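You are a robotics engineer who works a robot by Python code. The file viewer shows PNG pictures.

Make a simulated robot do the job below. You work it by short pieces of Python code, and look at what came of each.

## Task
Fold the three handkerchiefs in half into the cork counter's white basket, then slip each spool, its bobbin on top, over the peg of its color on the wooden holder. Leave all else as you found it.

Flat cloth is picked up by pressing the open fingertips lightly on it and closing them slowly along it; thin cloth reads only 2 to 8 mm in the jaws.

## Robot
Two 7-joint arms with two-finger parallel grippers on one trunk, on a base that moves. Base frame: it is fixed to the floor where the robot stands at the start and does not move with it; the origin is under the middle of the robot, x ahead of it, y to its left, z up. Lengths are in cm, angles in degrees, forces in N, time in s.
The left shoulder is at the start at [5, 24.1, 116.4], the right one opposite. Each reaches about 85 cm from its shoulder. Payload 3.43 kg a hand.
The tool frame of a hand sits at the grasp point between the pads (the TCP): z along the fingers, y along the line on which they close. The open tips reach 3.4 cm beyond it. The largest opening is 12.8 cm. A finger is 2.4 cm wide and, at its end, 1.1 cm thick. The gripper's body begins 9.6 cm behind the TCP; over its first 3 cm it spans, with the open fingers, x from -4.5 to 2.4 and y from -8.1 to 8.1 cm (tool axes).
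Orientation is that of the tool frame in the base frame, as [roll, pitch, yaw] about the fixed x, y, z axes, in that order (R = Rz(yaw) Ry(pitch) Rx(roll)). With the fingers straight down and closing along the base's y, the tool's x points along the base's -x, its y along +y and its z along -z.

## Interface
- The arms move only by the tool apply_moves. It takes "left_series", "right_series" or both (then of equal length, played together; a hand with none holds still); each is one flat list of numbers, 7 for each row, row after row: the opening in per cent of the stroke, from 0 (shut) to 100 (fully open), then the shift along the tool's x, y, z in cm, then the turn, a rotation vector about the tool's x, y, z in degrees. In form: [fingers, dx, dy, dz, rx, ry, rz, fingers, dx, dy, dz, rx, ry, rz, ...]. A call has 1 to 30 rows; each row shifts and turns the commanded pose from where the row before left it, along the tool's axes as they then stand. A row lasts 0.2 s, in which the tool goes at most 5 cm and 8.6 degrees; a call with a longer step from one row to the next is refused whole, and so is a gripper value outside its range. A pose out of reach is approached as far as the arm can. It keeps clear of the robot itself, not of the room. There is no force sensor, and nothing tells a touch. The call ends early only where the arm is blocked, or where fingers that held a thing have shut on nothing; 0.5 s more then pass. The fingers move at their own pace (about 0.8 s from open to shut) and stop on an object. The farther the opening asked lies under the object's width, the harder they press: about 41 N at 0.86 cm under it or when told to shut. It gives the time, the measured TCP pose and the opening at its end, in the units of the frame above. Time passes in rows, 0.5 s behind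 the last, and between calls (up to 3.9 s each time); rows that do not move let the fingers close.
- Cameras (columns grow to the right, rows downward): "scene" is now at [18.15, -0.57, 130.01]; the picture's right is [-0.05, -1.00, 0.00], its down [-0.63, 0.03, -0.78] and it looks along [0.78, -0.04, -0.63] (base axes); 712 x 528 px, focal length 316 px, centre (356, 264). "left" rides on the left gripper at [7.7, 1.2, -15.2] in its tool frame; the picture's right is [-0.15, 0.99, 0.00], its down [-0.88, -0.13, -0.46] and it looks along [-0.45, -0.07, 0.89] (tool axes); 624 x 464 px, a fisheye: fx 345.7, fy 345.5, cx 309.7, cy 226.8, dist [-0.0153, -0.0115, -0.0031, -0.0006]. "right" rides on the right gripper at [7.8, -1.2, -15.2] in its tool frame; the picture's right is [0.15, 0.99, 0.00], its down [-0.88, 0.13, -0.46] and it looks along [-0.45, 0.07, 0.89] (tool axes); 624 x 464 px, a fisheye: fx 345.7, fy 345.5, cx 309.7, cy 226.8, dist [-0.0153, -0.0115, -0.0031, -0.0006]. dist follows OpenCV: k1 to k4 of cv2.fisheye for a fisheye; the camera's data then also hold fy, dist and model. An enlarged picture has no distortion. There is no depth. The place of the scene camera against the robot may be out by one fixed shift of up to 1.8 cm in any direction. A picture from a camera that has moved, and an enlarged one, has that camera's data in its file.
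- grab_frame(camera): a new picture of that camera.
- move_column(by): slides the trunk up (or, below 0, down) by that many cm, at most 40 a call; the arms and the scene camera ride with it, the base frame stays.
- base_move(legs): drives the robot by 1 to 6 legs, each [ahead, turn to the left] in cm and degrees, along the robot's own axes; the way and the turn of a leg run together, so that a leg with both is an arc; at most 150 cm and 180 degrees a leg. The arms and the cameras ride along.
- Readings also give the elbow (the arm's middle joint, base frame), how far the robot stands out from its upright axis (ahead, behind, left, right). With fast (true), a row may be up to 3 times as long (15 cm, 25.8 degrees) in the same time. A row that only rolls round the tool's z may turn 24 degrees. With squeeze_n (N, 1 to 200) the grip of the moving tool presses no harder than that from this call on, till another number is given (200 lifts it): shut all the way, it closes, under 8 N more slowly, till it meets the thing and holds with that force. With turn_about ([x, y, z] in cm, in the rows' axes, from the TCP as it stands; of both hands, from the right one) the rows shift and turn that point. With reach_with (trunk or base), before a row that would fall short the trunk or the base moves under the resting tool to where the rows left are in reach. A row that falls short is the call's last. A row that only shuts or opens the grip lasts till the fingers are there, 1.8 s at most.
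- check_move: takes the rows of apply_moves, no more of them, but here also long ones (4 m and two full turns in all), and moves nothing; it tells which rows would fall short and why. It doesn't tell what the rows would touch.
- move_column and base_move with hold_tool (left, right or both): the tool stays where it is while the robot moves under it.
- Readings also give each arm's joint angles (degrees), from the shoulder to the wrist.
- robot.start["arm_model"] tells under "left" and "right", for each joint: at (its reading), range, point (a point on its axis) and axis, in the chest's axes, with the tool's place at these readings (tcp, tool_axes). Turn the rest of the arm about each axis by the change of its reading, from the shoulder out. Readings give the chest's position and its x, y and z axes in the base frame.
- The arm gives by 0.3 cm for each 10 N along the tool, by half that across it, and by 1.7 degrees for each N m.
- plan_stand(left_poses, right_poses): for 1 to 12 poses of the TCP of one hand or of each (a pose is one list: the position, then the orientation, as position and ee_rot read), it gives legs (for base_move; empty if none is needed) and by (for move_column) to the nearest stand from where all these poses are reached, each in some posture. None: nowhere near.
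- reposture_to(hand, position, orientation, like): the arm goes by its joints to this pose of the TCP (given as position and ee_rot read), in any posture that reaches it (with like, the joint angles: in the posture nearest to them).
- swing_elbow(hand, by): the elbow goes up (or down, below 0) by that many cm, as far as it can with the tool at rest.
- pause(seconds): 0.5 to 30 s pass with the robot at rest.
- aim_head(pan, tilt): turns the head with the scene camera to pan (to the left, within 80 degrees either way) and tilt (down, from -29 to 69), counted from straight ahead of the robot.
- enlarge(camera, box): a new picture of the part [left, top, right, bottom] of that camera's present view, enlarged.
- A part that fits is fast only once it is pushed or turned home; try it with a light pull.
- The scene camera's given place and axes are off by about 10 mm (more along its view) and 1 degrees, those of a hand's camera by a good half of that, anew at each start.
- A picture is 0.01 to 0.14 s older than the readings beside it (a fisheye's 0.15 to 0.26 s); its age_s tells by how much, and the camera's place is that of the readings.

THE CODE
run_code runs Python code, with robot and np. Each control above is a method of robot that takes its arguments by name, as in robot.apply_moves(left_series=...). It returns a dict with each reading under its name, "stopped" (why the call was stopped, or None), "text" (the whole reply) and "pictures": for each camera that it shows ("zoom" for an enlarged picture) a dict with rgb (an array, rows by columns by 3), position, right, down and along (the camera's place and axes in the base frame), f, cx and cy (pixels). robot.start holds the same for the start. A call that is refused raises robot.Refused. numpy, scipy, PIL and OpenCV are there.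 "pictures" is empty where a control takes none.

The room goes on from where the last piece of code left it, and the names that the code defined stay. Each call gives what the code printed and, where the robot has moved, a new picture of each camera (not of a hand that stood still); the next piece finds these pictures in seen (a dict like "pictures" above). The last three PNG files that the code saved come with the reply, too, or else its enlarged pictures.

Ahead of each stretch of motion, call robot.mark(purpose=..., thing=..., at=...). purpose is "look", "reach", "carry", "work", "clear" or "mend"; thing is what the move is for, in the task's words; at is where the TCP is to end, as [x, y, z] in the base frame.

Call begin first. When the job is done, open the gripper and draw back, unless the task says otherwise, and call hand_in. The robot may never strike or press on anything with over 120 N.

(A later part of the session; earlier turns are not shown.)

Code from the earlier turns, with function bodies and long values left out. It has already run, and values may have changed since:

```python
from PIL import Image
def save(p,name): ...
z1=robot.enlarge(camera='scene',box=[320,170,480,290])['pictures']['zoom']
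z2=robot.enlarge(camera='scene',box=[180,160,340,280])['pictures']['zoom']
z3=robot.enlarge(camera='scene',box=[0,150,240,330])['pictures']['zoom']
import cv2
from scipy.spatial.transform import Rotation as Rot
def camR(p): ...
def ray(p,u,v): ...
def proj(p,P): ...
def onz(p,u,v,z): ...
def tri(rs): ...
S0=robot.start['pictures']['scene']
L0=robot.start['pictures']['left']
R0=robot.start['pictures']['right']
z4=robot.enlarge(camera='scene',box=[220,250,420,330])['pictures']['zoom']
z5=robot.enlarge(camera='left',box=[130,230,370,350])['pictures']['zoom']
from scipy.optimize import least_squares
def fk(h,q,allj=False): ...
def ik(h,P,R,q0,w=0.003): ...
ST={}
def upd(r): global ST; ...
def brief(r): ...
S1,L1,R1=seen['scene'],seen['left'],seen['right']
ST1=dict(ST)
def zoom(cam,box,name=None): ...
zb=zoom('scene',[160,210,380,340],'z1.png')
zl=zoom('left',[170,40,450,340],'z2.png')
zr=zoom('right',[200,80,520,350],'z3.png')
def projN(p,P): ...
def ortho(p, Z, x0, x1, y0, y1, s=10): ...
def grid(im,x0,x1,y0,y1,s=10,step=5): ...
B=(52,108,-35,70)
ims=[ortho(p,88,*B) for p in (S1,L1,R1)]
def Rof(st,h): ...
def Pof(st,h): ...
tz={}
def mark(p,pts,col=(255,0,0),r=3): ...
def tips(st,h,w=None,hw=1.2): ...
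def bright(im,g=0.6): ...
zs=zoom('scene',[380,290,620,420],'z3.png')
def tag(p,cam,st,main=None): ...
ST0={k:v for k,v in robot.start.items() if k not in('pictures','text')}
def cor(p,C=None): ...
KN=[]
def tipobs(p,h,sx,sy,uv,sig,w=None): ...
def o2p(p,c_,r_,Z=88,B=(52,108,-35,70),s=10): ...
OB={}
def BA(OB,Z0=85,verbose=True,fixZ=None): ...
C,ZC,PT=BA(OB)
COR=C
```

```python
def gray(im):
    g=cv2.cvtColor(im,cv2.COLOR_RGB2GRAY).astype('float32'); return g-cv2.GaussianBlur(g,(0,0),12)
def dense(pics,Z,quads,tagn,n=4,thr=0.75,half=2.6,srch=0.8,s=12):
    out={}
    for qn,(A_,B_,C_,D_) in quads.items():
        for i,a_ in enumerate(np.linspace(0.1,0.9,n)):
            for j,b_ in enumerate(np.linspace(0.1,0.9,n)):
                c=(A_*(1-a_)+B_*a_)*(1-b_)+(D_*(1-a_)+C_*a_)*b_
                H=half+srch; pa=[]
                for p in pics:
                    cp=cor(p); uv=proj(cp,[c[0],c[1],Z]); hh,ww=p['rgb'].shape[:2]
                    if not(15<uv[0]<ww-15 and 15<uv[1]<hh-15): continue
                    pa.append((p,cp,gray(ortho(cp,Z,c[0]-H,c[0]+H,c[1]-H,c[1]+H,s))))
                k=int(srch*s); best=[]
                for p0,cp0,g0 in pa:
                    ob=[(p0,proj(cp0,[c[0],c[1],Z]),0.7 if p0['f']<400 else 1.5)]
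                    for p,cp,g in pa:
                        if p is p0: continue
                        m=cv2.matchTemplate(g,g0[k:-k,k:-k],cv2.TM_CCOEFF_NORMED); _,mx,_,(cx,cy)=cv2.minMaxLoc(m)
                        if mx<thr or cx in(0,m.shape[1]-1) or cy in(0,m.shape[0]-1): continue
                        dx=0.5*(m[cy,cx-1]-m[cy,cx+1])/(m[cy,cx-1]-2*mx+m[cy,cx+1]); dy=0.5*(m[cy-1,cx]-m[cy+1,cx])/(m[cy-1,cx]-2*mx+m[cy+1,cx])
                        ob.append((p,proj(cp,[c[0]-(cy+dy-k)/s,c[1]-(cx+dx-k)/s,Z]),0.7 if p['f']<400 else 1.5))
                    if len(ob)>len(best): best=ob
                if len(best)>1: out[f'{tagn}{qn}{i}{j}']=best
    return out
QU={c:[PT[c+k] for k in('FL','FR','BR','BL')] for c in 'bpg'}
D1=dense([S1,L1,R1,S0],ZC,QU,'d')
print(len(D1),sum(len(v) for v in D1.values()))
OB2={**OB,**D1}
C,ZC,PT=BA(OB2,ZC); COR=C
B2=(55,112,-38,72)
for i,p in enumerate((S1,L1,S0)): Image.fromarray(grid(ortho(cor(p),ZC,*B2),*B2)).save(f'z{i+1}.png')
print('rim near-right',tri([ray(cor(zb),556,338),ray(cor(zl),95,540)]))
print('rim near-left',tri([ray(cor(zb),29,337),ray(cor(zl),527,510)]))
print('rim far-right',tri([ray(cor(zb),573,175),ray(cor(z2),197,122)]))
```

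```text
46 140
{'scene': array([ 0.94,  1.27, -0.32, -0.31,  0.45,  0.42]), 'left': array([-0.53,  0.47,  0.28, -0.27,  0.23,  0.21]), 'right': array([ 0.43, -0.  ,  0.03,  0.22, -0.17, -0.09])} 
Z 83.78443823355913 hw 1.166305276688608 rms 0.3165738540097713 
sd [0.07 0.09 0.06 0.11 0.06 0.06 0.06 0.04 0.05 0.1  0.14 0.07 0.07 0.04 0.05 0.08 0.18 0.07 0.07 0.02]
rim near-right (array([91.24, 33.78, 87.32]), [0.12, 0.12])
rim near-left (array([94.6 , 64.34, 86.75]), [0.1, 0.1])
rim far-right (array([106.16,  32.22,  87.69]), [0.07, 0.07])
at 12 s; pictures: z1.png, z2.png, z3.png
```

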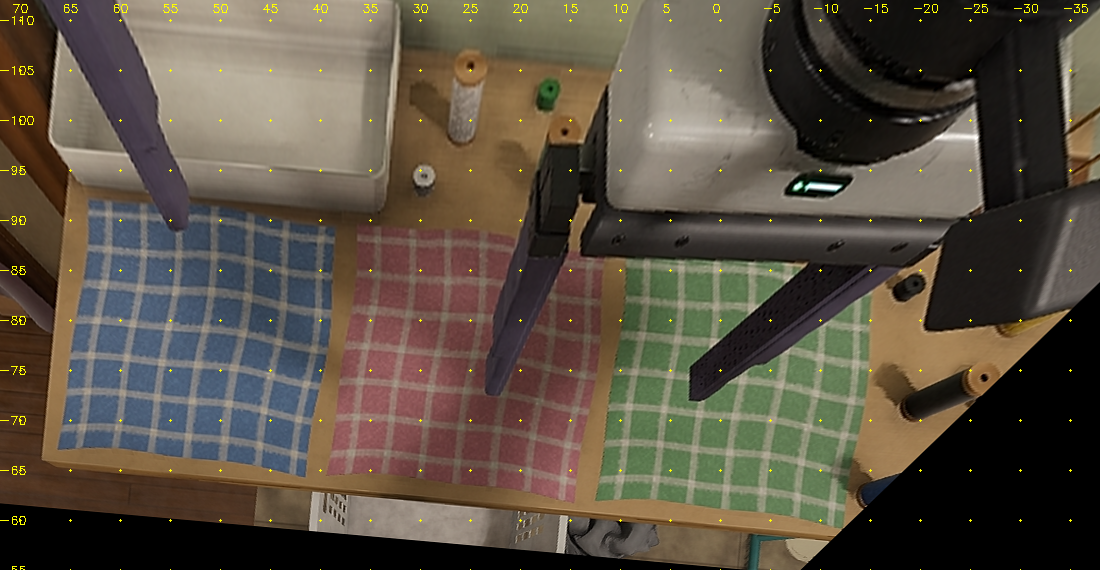

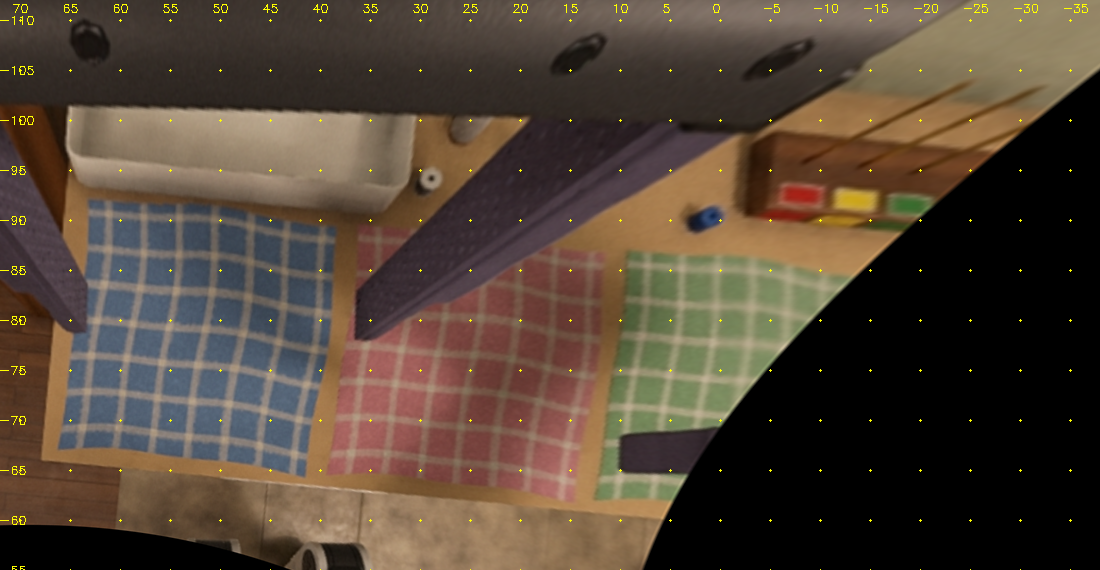

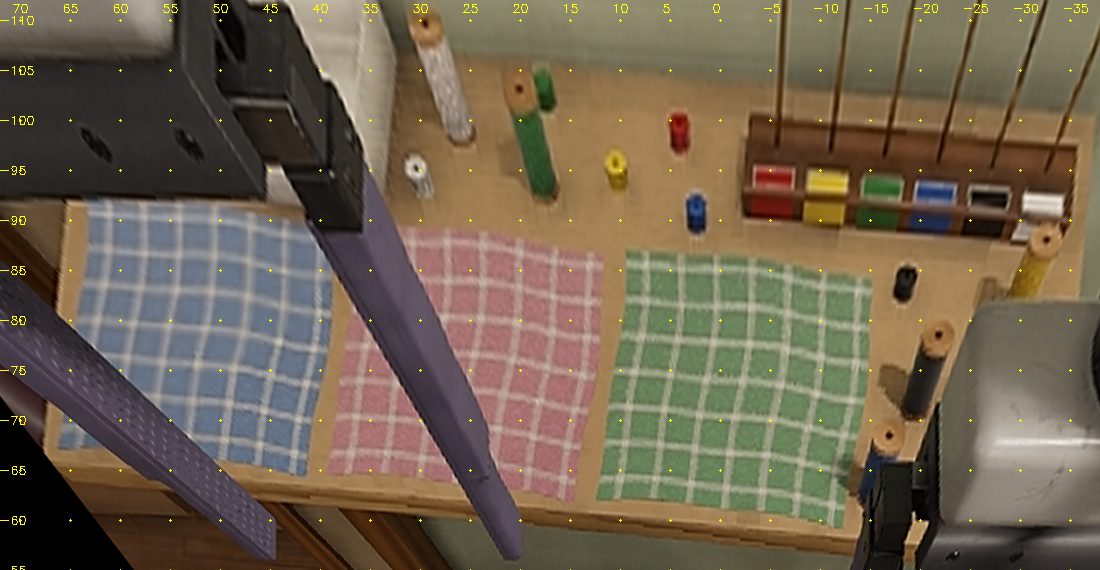

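```python
from scipy.spatial.transform import Slerp, RotationSpline
from scipy.interpolate import CubicSpline, PchipInterpolator
TA=np.radians(-6.2); RT=Rot.from_euler('z',TA).as_matrix(); OT=np.array([58.6,0,0])
def W(w,u,z): return OT+RT@np.array([w,u,z],float)
def T(P): 
    P=np.array(P,float)
    if len(P)==2: P=np.r_[P,ZC]
    return RT.T@(P-OT)
print({k:T(PT[k])[:2] for k in OB})
print('rail L',[T(tri([ray(cor(S0),128,65),ray(cor(S1),261,96)])[0])],'mount',T(tri([ray(cor(S0),152,55),ray(cor(S1),275,78)])[0]))
for n,uv in dict(nearL=(45,341),nearR=(545,343),right=(567,280),farR=(560,172),farL=(190,171),left=(60,282)).items(): print(n,T(onz(cor(zb),*uv,87.4)))
for n,uv in dict(botL=(60,385),botR=(545,389),wall=(620,214)).items(): print(n,T(onz(cor(zb),*uv,83.7)))
print('floor back edge',T(onz(cor(zb),400,222,84.0)),T(onz(cor(zb),400,210,84.0)))
def RC(h,tilt=0,lean=0,yaw=0):
    s=1 if h=='left' else -1
    R0_=np.array([[0,s,0],[s,0,0],[0,0,-1.]]).T
    return RT@Rot.from_euler('z',yaw,degrees=True).as_matrix()@Rot.from_euler('y',-tilt,degrees=True).as_matrix()@R0_@Rot.from_euler('y',-lean,degrees=True).as_matrix()
def tcp(tip,R): return np.array(tip)-3.4*R[:,2]
def chest(st=None):
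    st=st or ST; return np.array(st['chest position']),np.array(st['chest axes']).T
def ikw(h,P,R,q0=None,ch=None):
    c,A=ch or chest(); return ik(h,A.T@(P-c),A.T@R,np.array(ST[h+'_joint angles'] if q0 is None else q0,float))
print(fk('left',ST['left_joint angles'])[0]@chest()[1].T+chest()[0],ST['left_position'])
for h,u0,ub in(('left',64.2,62.3),('right',44.2,42.3)):
    q=np.array(ST[h+'_joint angles']);q[6]=100
    for n,tip,t in [('blue',(13.8,u0,83.8),0),('pink',(14.1,u0-27.1,83.8),0),('green',(14.5,u0-54,83.8),0),('far',(42.5,ub,99.5),55),('far low',(42.5,ub,95),50),('near',(31.5,ub,86.3),28)]:
        R=RC(h,t); qq,e=ikw(h,tcp(W(*tip),R),R,q); print(h,n,qq,round(e,2))
```

```text
{'bFL': array([ 1.39, 66.76]), 'bFR': array([ 1.26, 41.78]), 'bBR': array([26.39, 41.55]), 'bBL': array([26.3 , 66.36]), 'pFL': array([ 1.79, 39.65]), 'pFR': array([ 1.62, 14.85]), 'pBL': array([26.65, 39.3 ]), 'gFL': array([ 2.16, 12.79]), 'gFR': array([  1.95, -12.16]), 'pBR': array([26.66, 14.45]), 'gBL': array([27.11, 12.3 ]), 'gBR': array([ 27.01, -12.52])}
rail L [array([ 34.61,  45.62, 119.75])] mount [ 44.72  45.81 120.41]
nearL [27.77 66.23 87.4 ]
nearR [28.15 37.7  87.4 ]
right [33.51 36.83 87.4 ]
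farR [44.66 38.1  87.4 ]
farL [44.3  63.82 87.4 ]
left [32.75 67.64 87.4 ]
botL [27.77 66.69 83.7 ]
botR [27.99 37.9  83.7 ]
wall [44.71 33.98 83.7 ]
floor back edge [43.14 49.44 84.  ] [44.5  49.71 84.  ]
[ 72.98  52.02 107.15] [72.97, 52.01, 107.17]
left blue [  93.87   54.97 -105.29  101.24  -90.16   77.69  131.34] 0.0
left pink [  92.07   14.04 -102.69   91.08  -88.17   77.79  161.96] 0.0
left green [  80.42  -21.    -90.04   57.7  -100.16   76.24  164.31] 4.46
left far [  86.41   44.3   -87.2    85.08 -132.58   48.6   141.7 ] 0.01
left far low [  85.44   41.76  -90.29   80.26 -128.32   47.38  139.2 ] 0.01
left near [  88.37   45.85  -98.96   88.45 -110.69   58.73  135.3 ] 0.0
right blue [  96.77   -6.8  -110.05   71.85  -76.55   72.57  170.  ] 0.01
right pink [ 84.31  44.71 -93.44 109.41 -96.31  84.34 159.77] 0.0
right green [ 86.28  79.37 -95.91 100.85 -92.5   80.74 116.37] 0.0
right far [  90.97   -4.81  -94.76   58.65 -140.57   69.93  170.  ] 0.01
right far low [  89.29   -6.84  -98.08   52.86 -134.73   65.93  168.13] 0.01
right near [  85.88   -3.89  -96.37   62.31 -118.23   74.75  166.6 ] 0.0
at 12 s; pictures: none, as the robot has not moved
```

```python
zc=tag(zoom('scene',[540,200,712,360]),'scene',ST1,S1)
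im=bright(zc['rgb'],0.7).copy(); cz=cor(zc)
Pr,Rr=Pof(ST,'right'),Rof(ST,'right')
for x in (6,8,10,12):
    for z in (-13,-15,-17,-19):
        u,v=proj(cz,Pr+Rr@np.array([x,-1.2,z])); cv2.circle(im,(int(u),int(v)),3,(255,0,0),-1); cv2.putText(im,f'{x},{z}',(int(u)+3,int(v)),0,0.4,(255,255,0),1)
Image.fromarray(im).save('z1.png')
def RI(h,tilt=0,lean=0,yaw=0):
    # camera inward; lean moves the wrist outward
    s=-1 if h=='left' else 1
    R0_=np.array([[0,s,0],[s,0,0],[0,0,-1.]]).T
    return RT@Rot.from_euler('z',yaw,degrees=True).as_matrix()@Rot.from_euler('y',-tilt,degrees=True).as_matrix()@R0_@Rot.from_euler('y',lean,degrees=True).as_matrix()
print(RT.T@RI('left',0,10),RT.T@RI('right',0,10))
CMD={h:(Pof(ST,h),Rof(ST,h)) for h in('left','right')}
def row(P0,R0,P1,R1,op): return [float(op),*(R0.T@(P1-P0)),*np.degrees(Rot.from_matrix(R0.T@R1).as_rotvec())]
for lean in (0,4,8,12):
    ser={}
    for h,u in(('left',64.6),('right',43.6)):
        R=RI(h,0,lean); P=tcp(W(13.8,u,88),R); ser[h+'_series']=[float(x) for x in row(*CMD[h],P,R,40)]
    print(lean,robot.check_move(**ser)['text'])
```

```text
[[ 0.   -1.   -0.  ]
 [-0.98  0.   -0.17]
 [ 0.17  0.   -0.98]] [[-0.    1.    0.  ]
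 [ 0.98 -0.    0.17]
 [ 0.17  0.   -0.98]]
0 every row is in reach
4 every row is in reach
8 every row is in reach
12 every row is in reach
at 12 s; pictures: scene, z1.png
```

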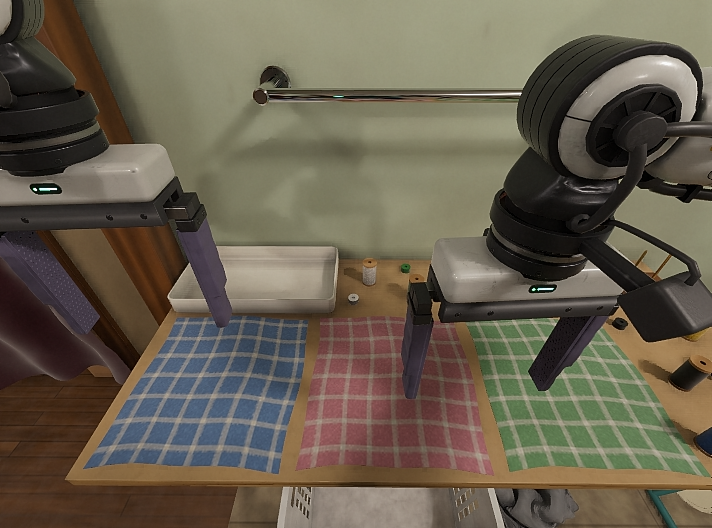

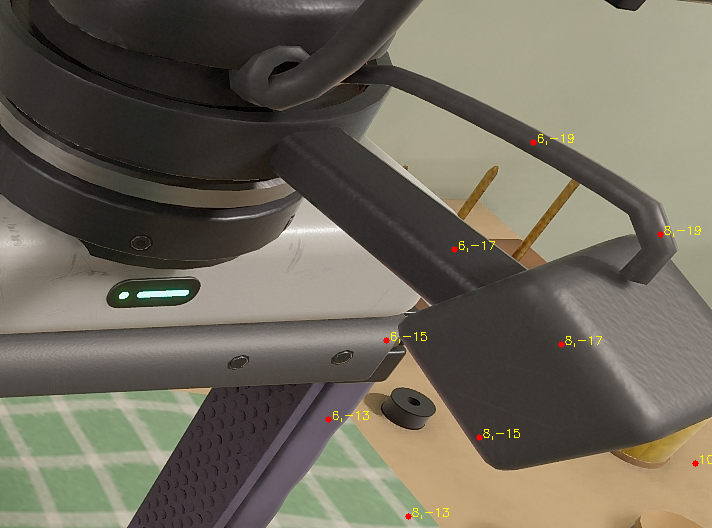

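```python
OPEN={'left':100.,'right':100.}
def sample(wps,s,knots):
    P=PchipInterpolator(knots,np.array([w[0] for w in wps]))(s)
    R=Slerp(knots,Rot.from_matrix([w[1] for w in wps]))(np.clip(s,knots[0],knots[-1])).as_matrix()
    O=np.interp(s,knots,[w[2] for w in wps])
    return P,R,O
def ease(n,a=0.25,b=0.3):
    t=(np.arange(n)+0.5)/n; v=np.minimum(1,np.minimum((t+0.04)/(a+1e-9),(1-t+0.02)/(b+1e-9))); s=np.cumsum(v); return s/s[-1]
def plan(paths,v=3.5,wv=8.3,knots=None,nmin=2,a=0.25,b=0.3):
    full={h:[(*CMD[h],OPEN[h])]+list(w) for h,w in paths.items()}
    K=len(next(iter(full.values())))
    if knots is None:
        seg=[max(max(np.linalg.norm(w[i+1][0]-w[i][0])/v,np.degrees(Rot.from_matrix(w[i][1].T@w[i+1][1]).magnitude())/wv,0.3) for w in full.values()) for i in range(K-1)]
        knots=np.r_[0,np.cumsum(seg)]
    knots=np.array(knots,float)
    for n in range(nmin,200):
        s=np.r_[0,ease(n,a,b)]*knots[-1]; out={}; ok=True
        for h,w in full.items():
            P,R,O=sample(w,s,knots); rows=np.array([row(P[i],R[i],P[i+1],R[i+1],O[i+1]) for i in range(n)])
            if np.linalg.norm(rows[:,1:4],axis=1).max()>min(v*1.15,4.9) or np.linalg.norm(rows[:,4:],axis=1).max()>wv+0.2: ok=False;break
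            out[h]=(rows,P,R)
        if ok: return out
LAST=None
def send(rows,**kw):
    global LAST
    n=len(next(iter(rows.values()))); 
    for i in range(0,n,30):
        r=robot.apply_moves(**{h+'_series':[float(x) for x in np.array(rw)[i:i+30].ravel()] for h,rw in rows.items()},**kw); upd(r); LAST=r
        for h,rw in rows.items():
            P,R=CMD[h]
            for x in np.array(rw)[i:i+30]:
                P=P+R@x[1:4]; R=R@Rot.from_rotvec(np.radians(x[4:])).as_matrix(); OPEN[h]=x[0]
            CMD[h]=(P,R)
        if r.get('stopped'):
            print('STOPPED',r['stopped']); print(r['text'])
            for h in rows: CMD[h]=(Pof(ST,h),Rof(ST,h))
            return r
    return r
def rep(hs=('left','right')):
    for h in hs:
        P,R=CMD[h]; e=Pof(ST,h)-P
        print(h,'T',T(Pof(ST,h)),'err',RT.T@e,'rot',np.degrees(Rot.from_matrix(R.T@Rof(ST,h)).as_rotvec()),'w',ST[h+'_width'],'q',ST[h+'_joint angles'],'elb',T(ST[h+'_elbow']))
    print('t',ST['clock'],'chest',ST['chest position'])
def chk(pl):
    n=len(next(iter(pl.values()))[0]); k=int(np.ceil(n/30)); ser={}
    for h,(rows,P,R) in pl.items():
        idx=list(range(0,n,k))+[n]
        ser[h+'_series']=[float(x) for i,j in zip(idx[:-1],idx[1:]) for x in row(P[i],R[i],P[j],R[j],rows[j-1][0])]
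    return robot.check_move(**ser)['text']
def go(paths,check=True,kw={},**k):
    pl=plan(paths,**k)
    if check:
        t=chk(pl)
        if 'every row is in reach' not in t: raise RuntimeError(t)
    r=send({h:x[0] for h,x in pl.items()},**kw); print('rows',len(next(iter(pl.values()))[0])); rep(list(paths)); return r
def snap(cam):
    return tag(robot.grab_frame(camera=cam)['pictures'][cam],cam,ST)
def zm(cam,box,name=None):
    p=zoom(cam,box,name)
    return tag(p,cam,ST,snap('scene') if cam=='scene' else None)
LEAN=5
def cp(h,w,u,z,tilt=0,op=None):
    R=RI(h,tilt,LEAN); return (tcp(W(w,u,z),R),R,OPEN[h] if op is None else op)
GB={'left':(13.85,64.5),'right':(13.85,43.7)}
robot.mark(purpose='reach',thing='blue handkerchief',at=[float(x) for x in cp('left',*GB['left'],ZC)[0]])
r=go({h:[cp(h,*GB[h],ZC+3,op=36)] for h in GB})
```

```text
rows 15
left T [13.86 64.8  90.17] err [ 0.01 -0.   -0.  ] rot [-0.02 -0.1   0.2 ] w 4.7 q [98.3, 58.1, -105.9, 100.4, -83.2, 77.6, -54.2] elb [-11.03  82.99 118.5 ]
right T [13.88 43.38 90.2 ] err [ 0.03 -0.02  0.03] rot [ 0.22  0.1  -0.2 ] w 4.76 q [90.3, 1.4, -95.4, 78.9, -87.7, 79.7, -8.2] elb [  7.86  11.92 116.4 ]
t 14.9 chest [32.32, 34.89, 116.46]
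at 15 s; pictures: scene, right, left
```

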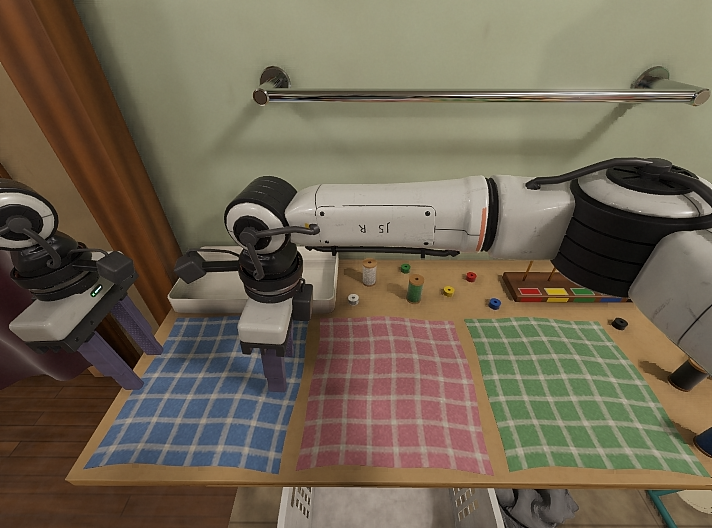

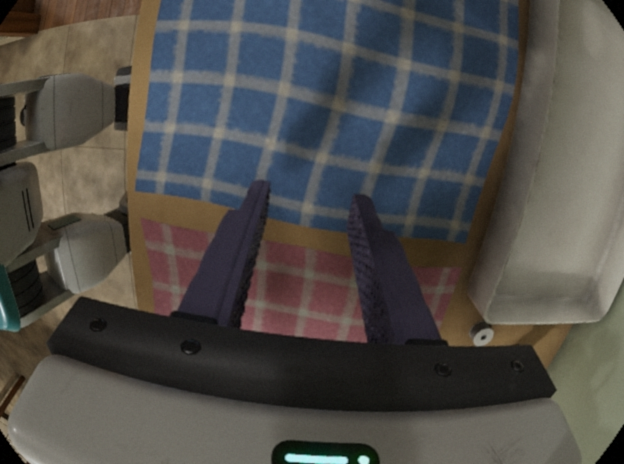

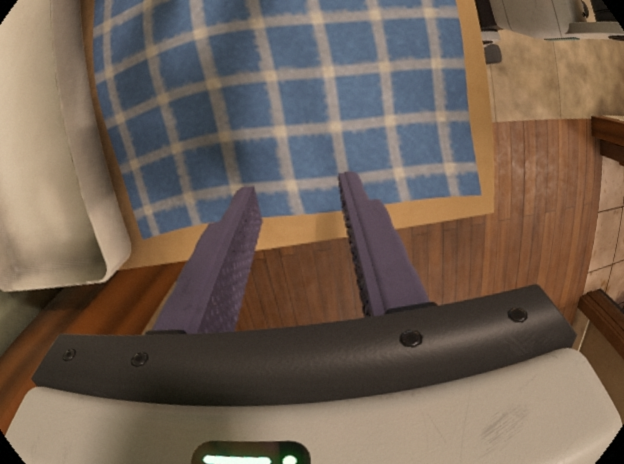

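```python
S2,L2,R2=snap('scene'),snap('left'),snap('right')
D2=dense([S1,L1,R1,S0,S2,L2,R2],ZC,QU,'e',n=5,half=2.2)
print(len(D2),sum(len(v) for v in D2.values()),sum(any(o[0] is L2 for o in v) for v in D2.values()),sum(any(o[0] is R2 for o in v) for v in D2.values()))
OB2={**OB,**D2}
C,ZC,PT=BA(OB2,ZC); COR=C
t1=zm('left',[225,150,385,270]);t2=zm('right',[230,160,390,280])
Image.fromarray(np.hstack([bright(mark(cor(t1),tips(ST,'left',hw=1.17))),bright(mark(cor(t2),tips(ST,'right',hw=1.17)))])).save('z1.png')
zo1=zm('scene',[335,245,515,325],'z2.png'); zo2=zm('scene',[490,245,712,400],'z3.png')
```

```text
75 315 10 13
{'scene': array([ 0.91,  1.23, -0.31, -0.42,  0.4 ,  0.45]), 'left': array([-0.49,  0.38,  0.2 , -0.54,  0.26,  0.13]), 'right': array([ 0.31, -0.04,  0.02,  0.1 ,  0.08, -0.16])} 
Z 83.6837271205532 hw 1.1648055178602366 rms 0.3533141517373692 
sd [0.05 0.07 0.04 0.08 0.04 0.04 0.04 0.04 0.05 0.06 0.08 0.05 0.05 0.03 0.05 0.06 0.12 0.05 0.05 0.02]
at 15 s; pictures: z1.png, z2.png, z3.png
```

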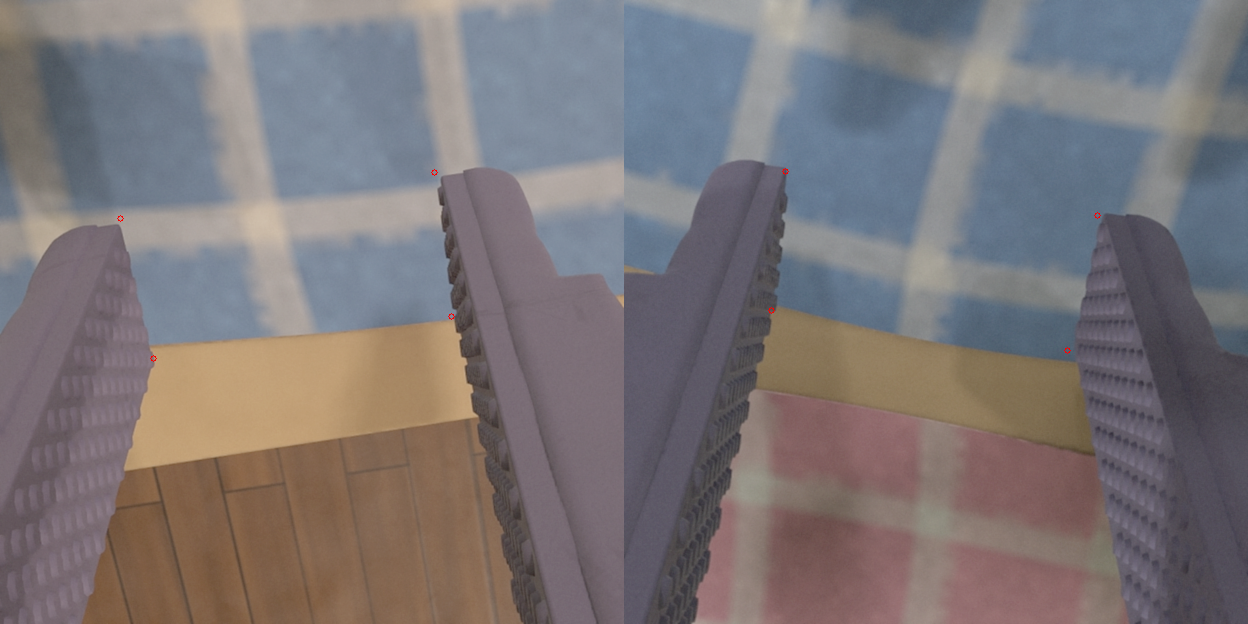

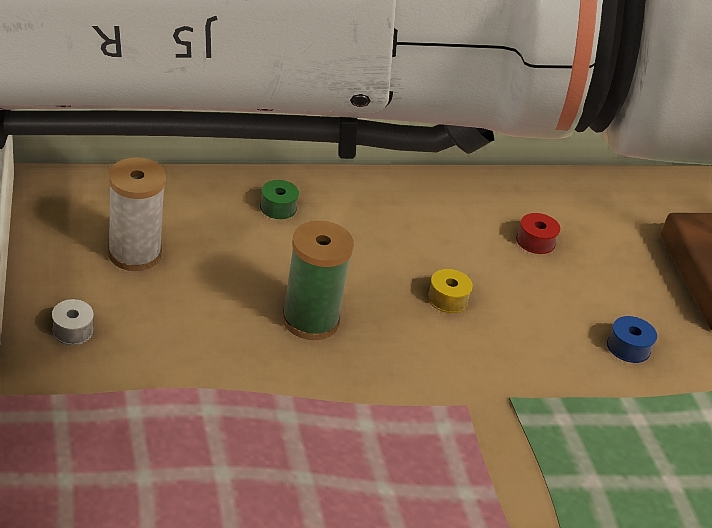

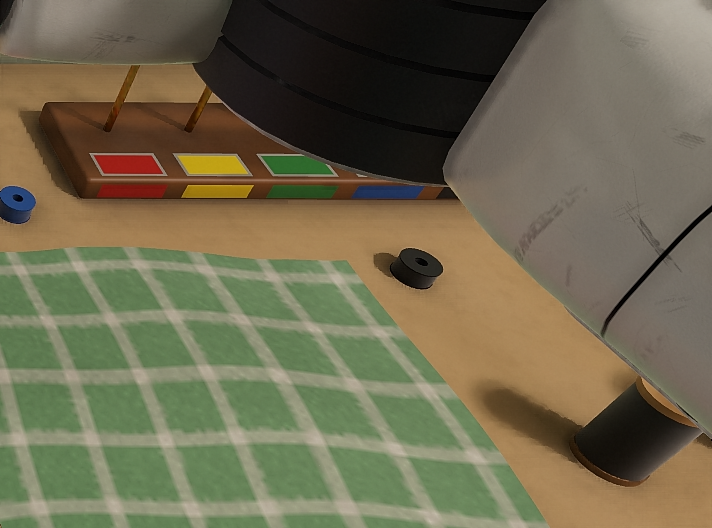

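```python
def orthoT(p,Z,w0,w1,u0,u1,s=20,step=2,marks=()):
    ws=w1-np.arange(int((w1-w0)*s))/s; us=u1-np.arange(int((u1-u0)*s))/s
    A,U=np.meshgrid(ws,us,indexing='ij'); P=np.stack([A,U,np.full_like(A,Z)],-1)@RT.T+OT
    uv=projN(cor(p),P).astype('float32'); im=cv2.remap(np.asarray(p['rgb']).astype('uint8'),uv[...,0],uv[...,1],cv2.INTER_CUBIC)
    im=grid(bright(im,0.8),w0,w1,u0,u1,s,step)
    for w,u in marks: cv2.drawMarker(im,(int(round((u1-u)*s)),int(round((w1-w)*s))),(255,0,0),cv2.MARKER_CROSS,12,1)
    return im
Image.fromarray(np.hstack([orthoT(L2,ZC,-1,29,52,70,marks=[GB['left']]),orthoT(R2,ZC,-1,29,38,56,marks=[GB['right']])])).save('z1.png')
r=go({h:[cp(h,*GB[h],83.72)] for h in GB},v=0.9,b=0.6)
```

```text
rows 5
left T [13.93 64.81 87.64] err [0.08 0.02 0.53] rot [ 0.29 -0.1   0.1 ] w 4.58 q [95.1, 57.5, -106.5, 99.4, -85.3, 74.5, -54.2] elb [-10.71  82.83 117.5 ]
right T [13.75 43.44 87.61] err [-0.1   0.04  0.5 ] rot [-0.07 -0.2  -0.3 ] w 4.41 q [87.9, 0.7, -97.4, 78.0, -89.9, 77.6, -8.3] elb [  7.82  12.32 115.1 ]
t 16.5 chest [32.18, 34.85, 116.48]
at 17 s; pictures: scene, right, left, z1.png
```

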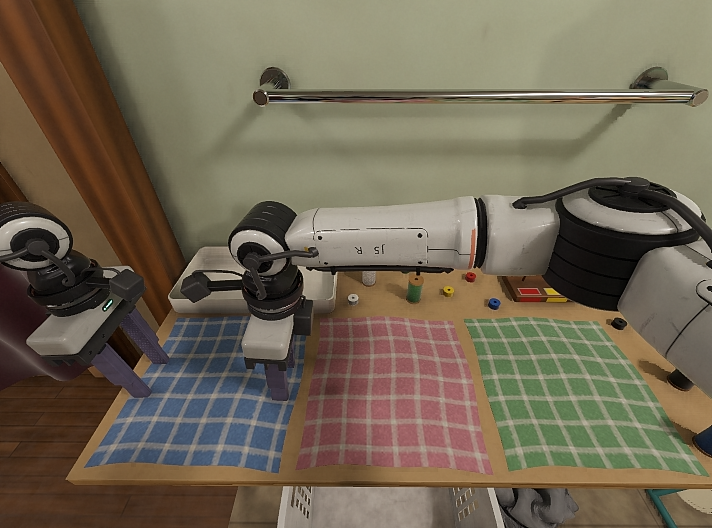

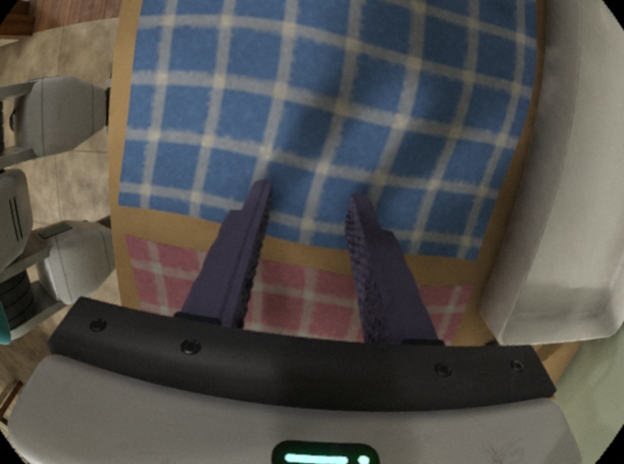

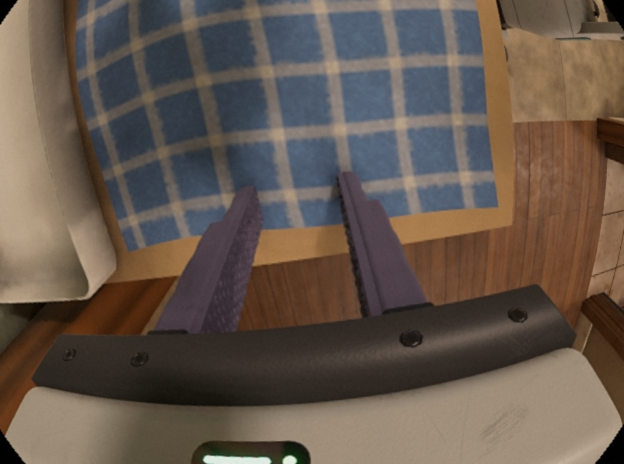

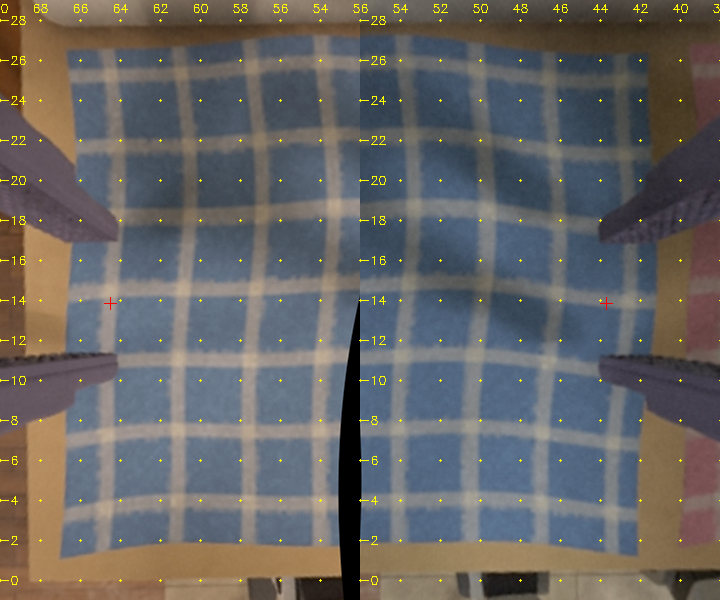

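```python
def pinch(hs=('left','right'),up=0.0,n=9):
    rows={}
    for h in hs:
        R=CMD[h][1]; d=R.T@np.array([0,0,up]); o=OPEN[h]
        rows[h]=([[o,*d,0,0,0]] if up else [])+[[o*(1-(i+1)/n),0,0,0,0,0,0] for i in range(n)]
    r=send(rows); rep(hs); return r
robot.mark(purpose='work',thing='blue handkerchief',at=[float(x) for x in CMD['left'][0]])
r=pinch(up=0.3)
t1=zm('left',[205,120,405,300]);t2=zm('right',[210,120,410,300])
Image.fromarray(np.hstack([bright(t1['rgb']),bright(t2['rgb'])])).save('z1.png')
_=zm('scene',[70,300,330,490],'z2.png')
```

```text
left T [13.87 64.73 87.65] err [ 0.02 -0.07  0.24] rot [ 0.19 -0.2   0.1 ] w 0.2 q [95.1, 57.5, -106.4, 99.7, -85.4, 74.7, -54.0] elb [-10.71  82.83 117.5 ]
right T [13.81 43.47 87.63] err [-0.04  0.06  0.22] rot [0.19 0.1  0.1 ] w 0.2 q [87.8, 0.9, -97.2, 78.0, -89.7, 77.5, -8.1] elb [  7.83  12.22 115.  ]
t 21.7 chest [32.24, 34.87, 116.46]
at 22 s; pictures: scene, right, left, z1.png, z2.png
```

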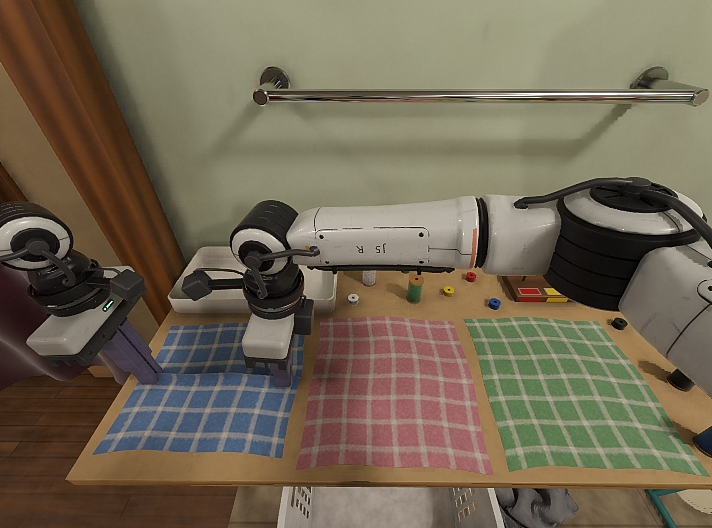

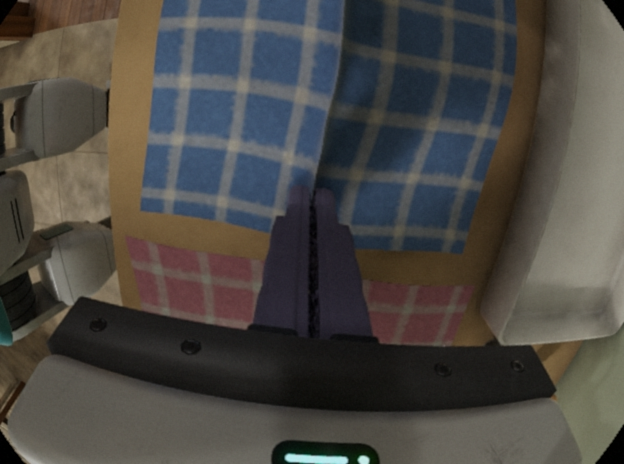

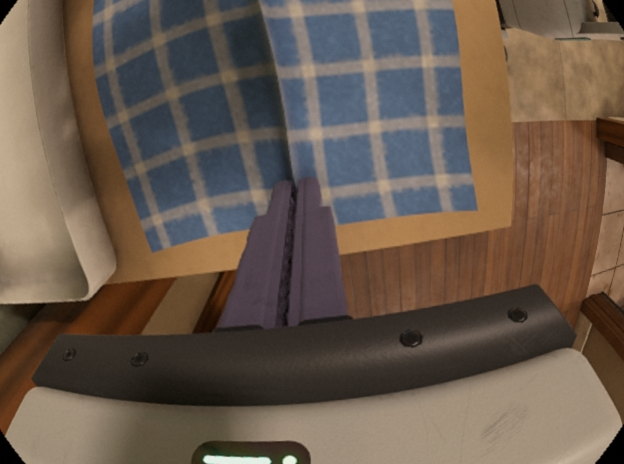

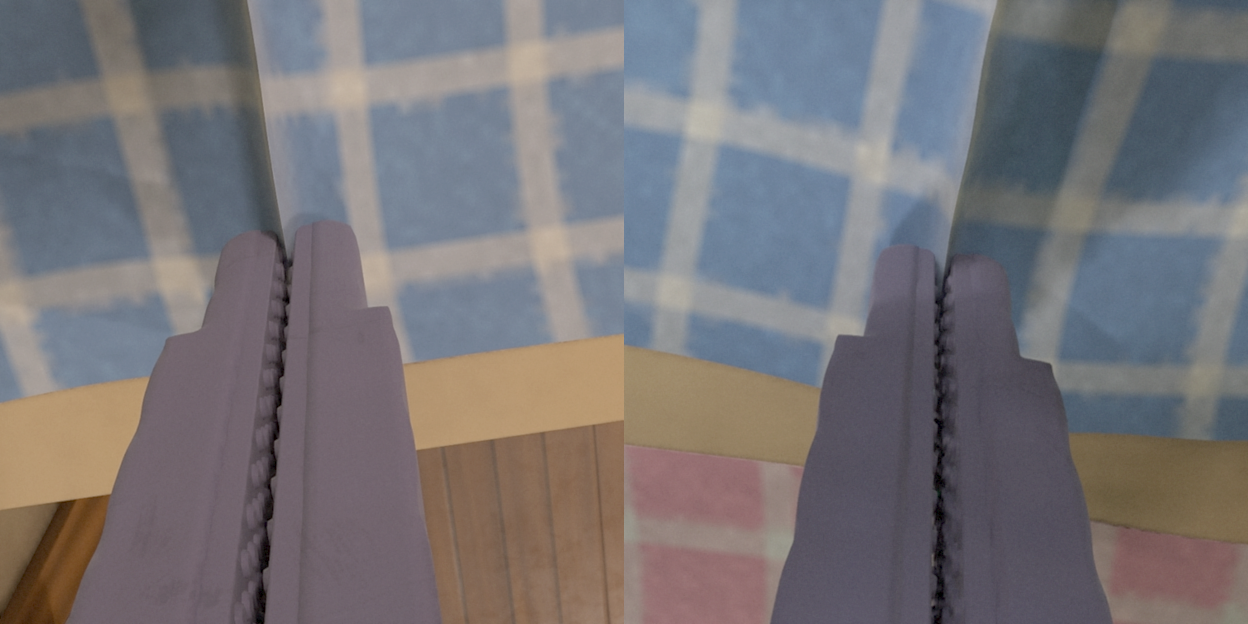

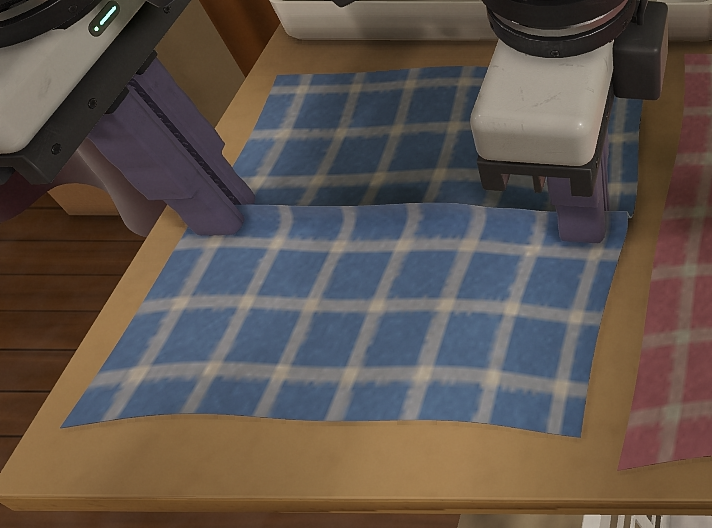

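```python
ZT=84.25   # tip height at contact
UB=52.3
HS={'left':10.4,'right':-10.4}
print('rail R',T(tri([ray(cor(S0),414,67),ray(cor(S2),701,96)])[0]))
robot.mark(purpose='carry',thing='blue handkerchief',at=[float(x) for x in cp('left',42,UB+10.4,96,45)[0]])
r=go({h:[cp(h,13.85,GB[h][1],90),cp(h,15,GB[h][1]-0.3,97,6),cp(h,25,UB+HS[h],100,30)] for h in GB},v=2.2,wv=5)
_=zm('scene',[110,200,370,390],'z2.png')
```

```text
rail R [ 36.13 -14.32 119.46]
rows 14
left T [ 23.29  62.99 102.93] err [-0.01 -0.   -0.  ] rot [-0.21  0.07  0.18] w 0.2 q [107.1, 59.5, -99.0, 105.6, -96.4, 67.6, -47.7] elb [-12.26  83.26 121.3 ]
right T [ 23.27  41.65 102.92] err [-0.04  0.04 -0.01] rot [-0.11 -0.03 -0.01] w 0.2 q [105.7, 5.0, -96.1, 86.8, -104.1, 79.4, -2.4] elb [  6.97   9.91 124.6 ]
t 25.0 chest [32.33, 34.89, 116.46]
at 26 s; pictures: scene, right, left, z2.png
```

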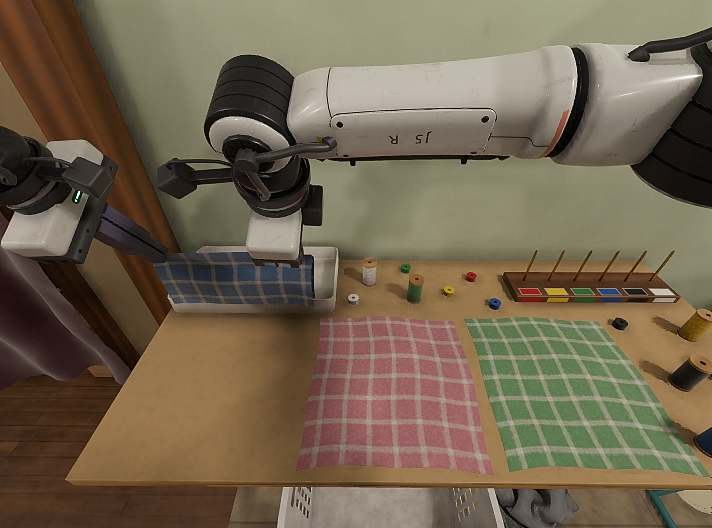

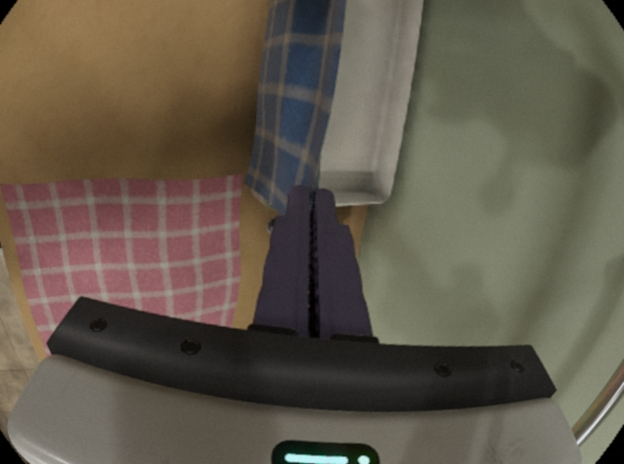

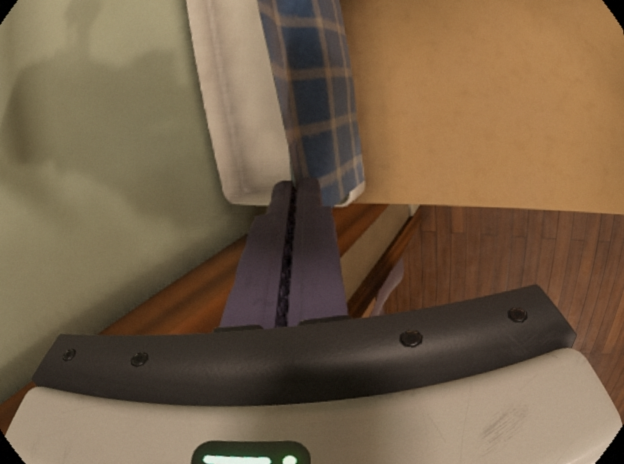

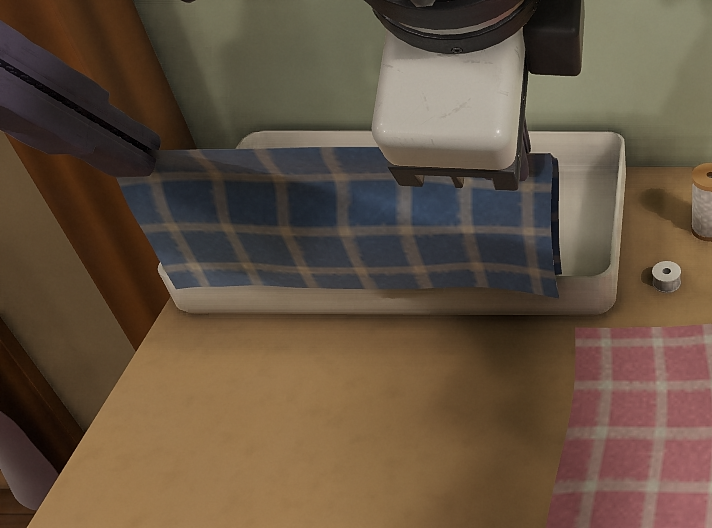

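```python
zh=_
tr=zm('right',[200,120,400,280],'z1.png'); tl=zm('left',[220,100,420,260],'z2.png')
R3=snap('right');L3=snap('left');S3=snap('scene')
P,e=tri([ray(cor(zh),559,298),ray(cor(R3),244,180)]);print(T(P),e)
P,e=tri([ray(cor(zh),176,289),ray(cor(L3),362,181)]);print(T(P),e)
zo3=zm('scene',[490,240,712,400],'z3.png')
```

```text
[25.57 40.05 87.92] [0.01, 0.01]
[26.19 65.38 87.65] [0.06, 0.06]
at 26 s; pictures: z1.png, z2.png, z3.png
```

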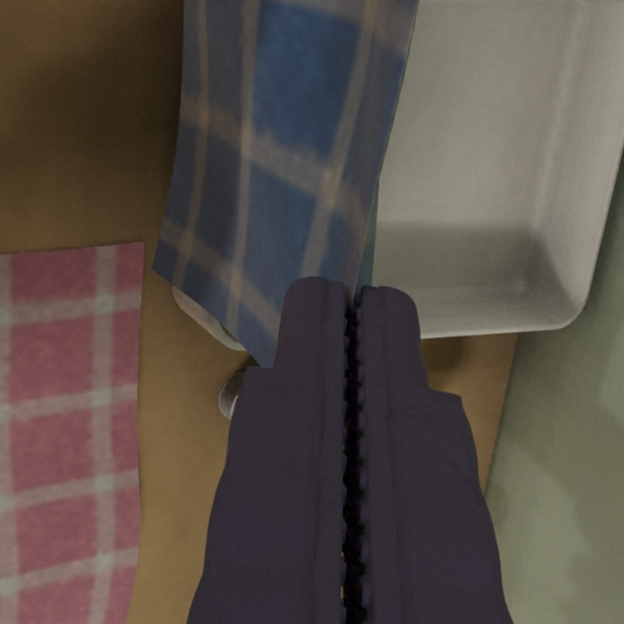

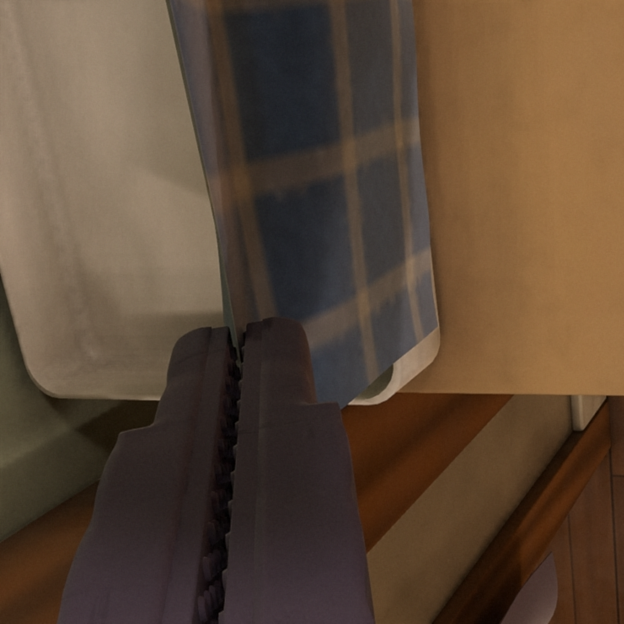

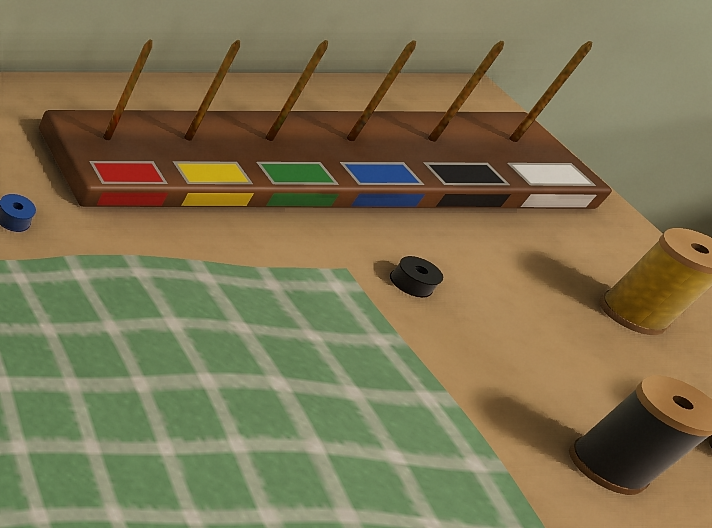

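```python
def laypath(h,dz=0,dzend=0,wend=41.3):
    u=UB+HS[h]; dw=-0.15 if h=='left' else 0.15
    return [cp(h,29.2+dw,u,100.0,29),cp(h,29.9+dw,u,96.3+dz,28),cp(h,33+dw,u,92.8+dz,28),cp(h,37+dw,u,89.0+(dz+dzend)/2,30),cp(h,wend+dw,u,86.2+dzend,32)]
r=go({h:laypath(h) for h in GB},v=1.3,wv=4,a=0.12,b=0.15)
zh=zm('scene',[150,200,370,340],'z2.png')
t1=zm('left',[150,20,450,300]);t2=zm('right',[160,20,460,300])
Image.fromarray(np.hstack([bright(t1['rgb'],0.8),bright(t2['rgb'],0.7)])).save('z1.png')
```

```text
rows 23
left T [39.34 62.96 89.02] err [-0.01 -0.04 -0.05] rot [-0.22  0.1   0.23] w 0.2 q [87.0, 33.3, -99.8, 59.2, -94.6, 47.5, -66.7] elb [ -1.28  73.79 114.7 ]
right T [39.64 41.65 89.06] err [-0.01  0.04 -0.01] rot [ 0.11  0.13 -0.09] w 0.2 q [85.5, -11.1, -101.3, 33.2, -107.4, 56.9, -33.8] elb [  6.24  18.48 113.7 ]
t 30.4 chest [32.34, 34.9, 116.44]
at 30 s; pictures: scene, right, left, z2.png, z1.png
```

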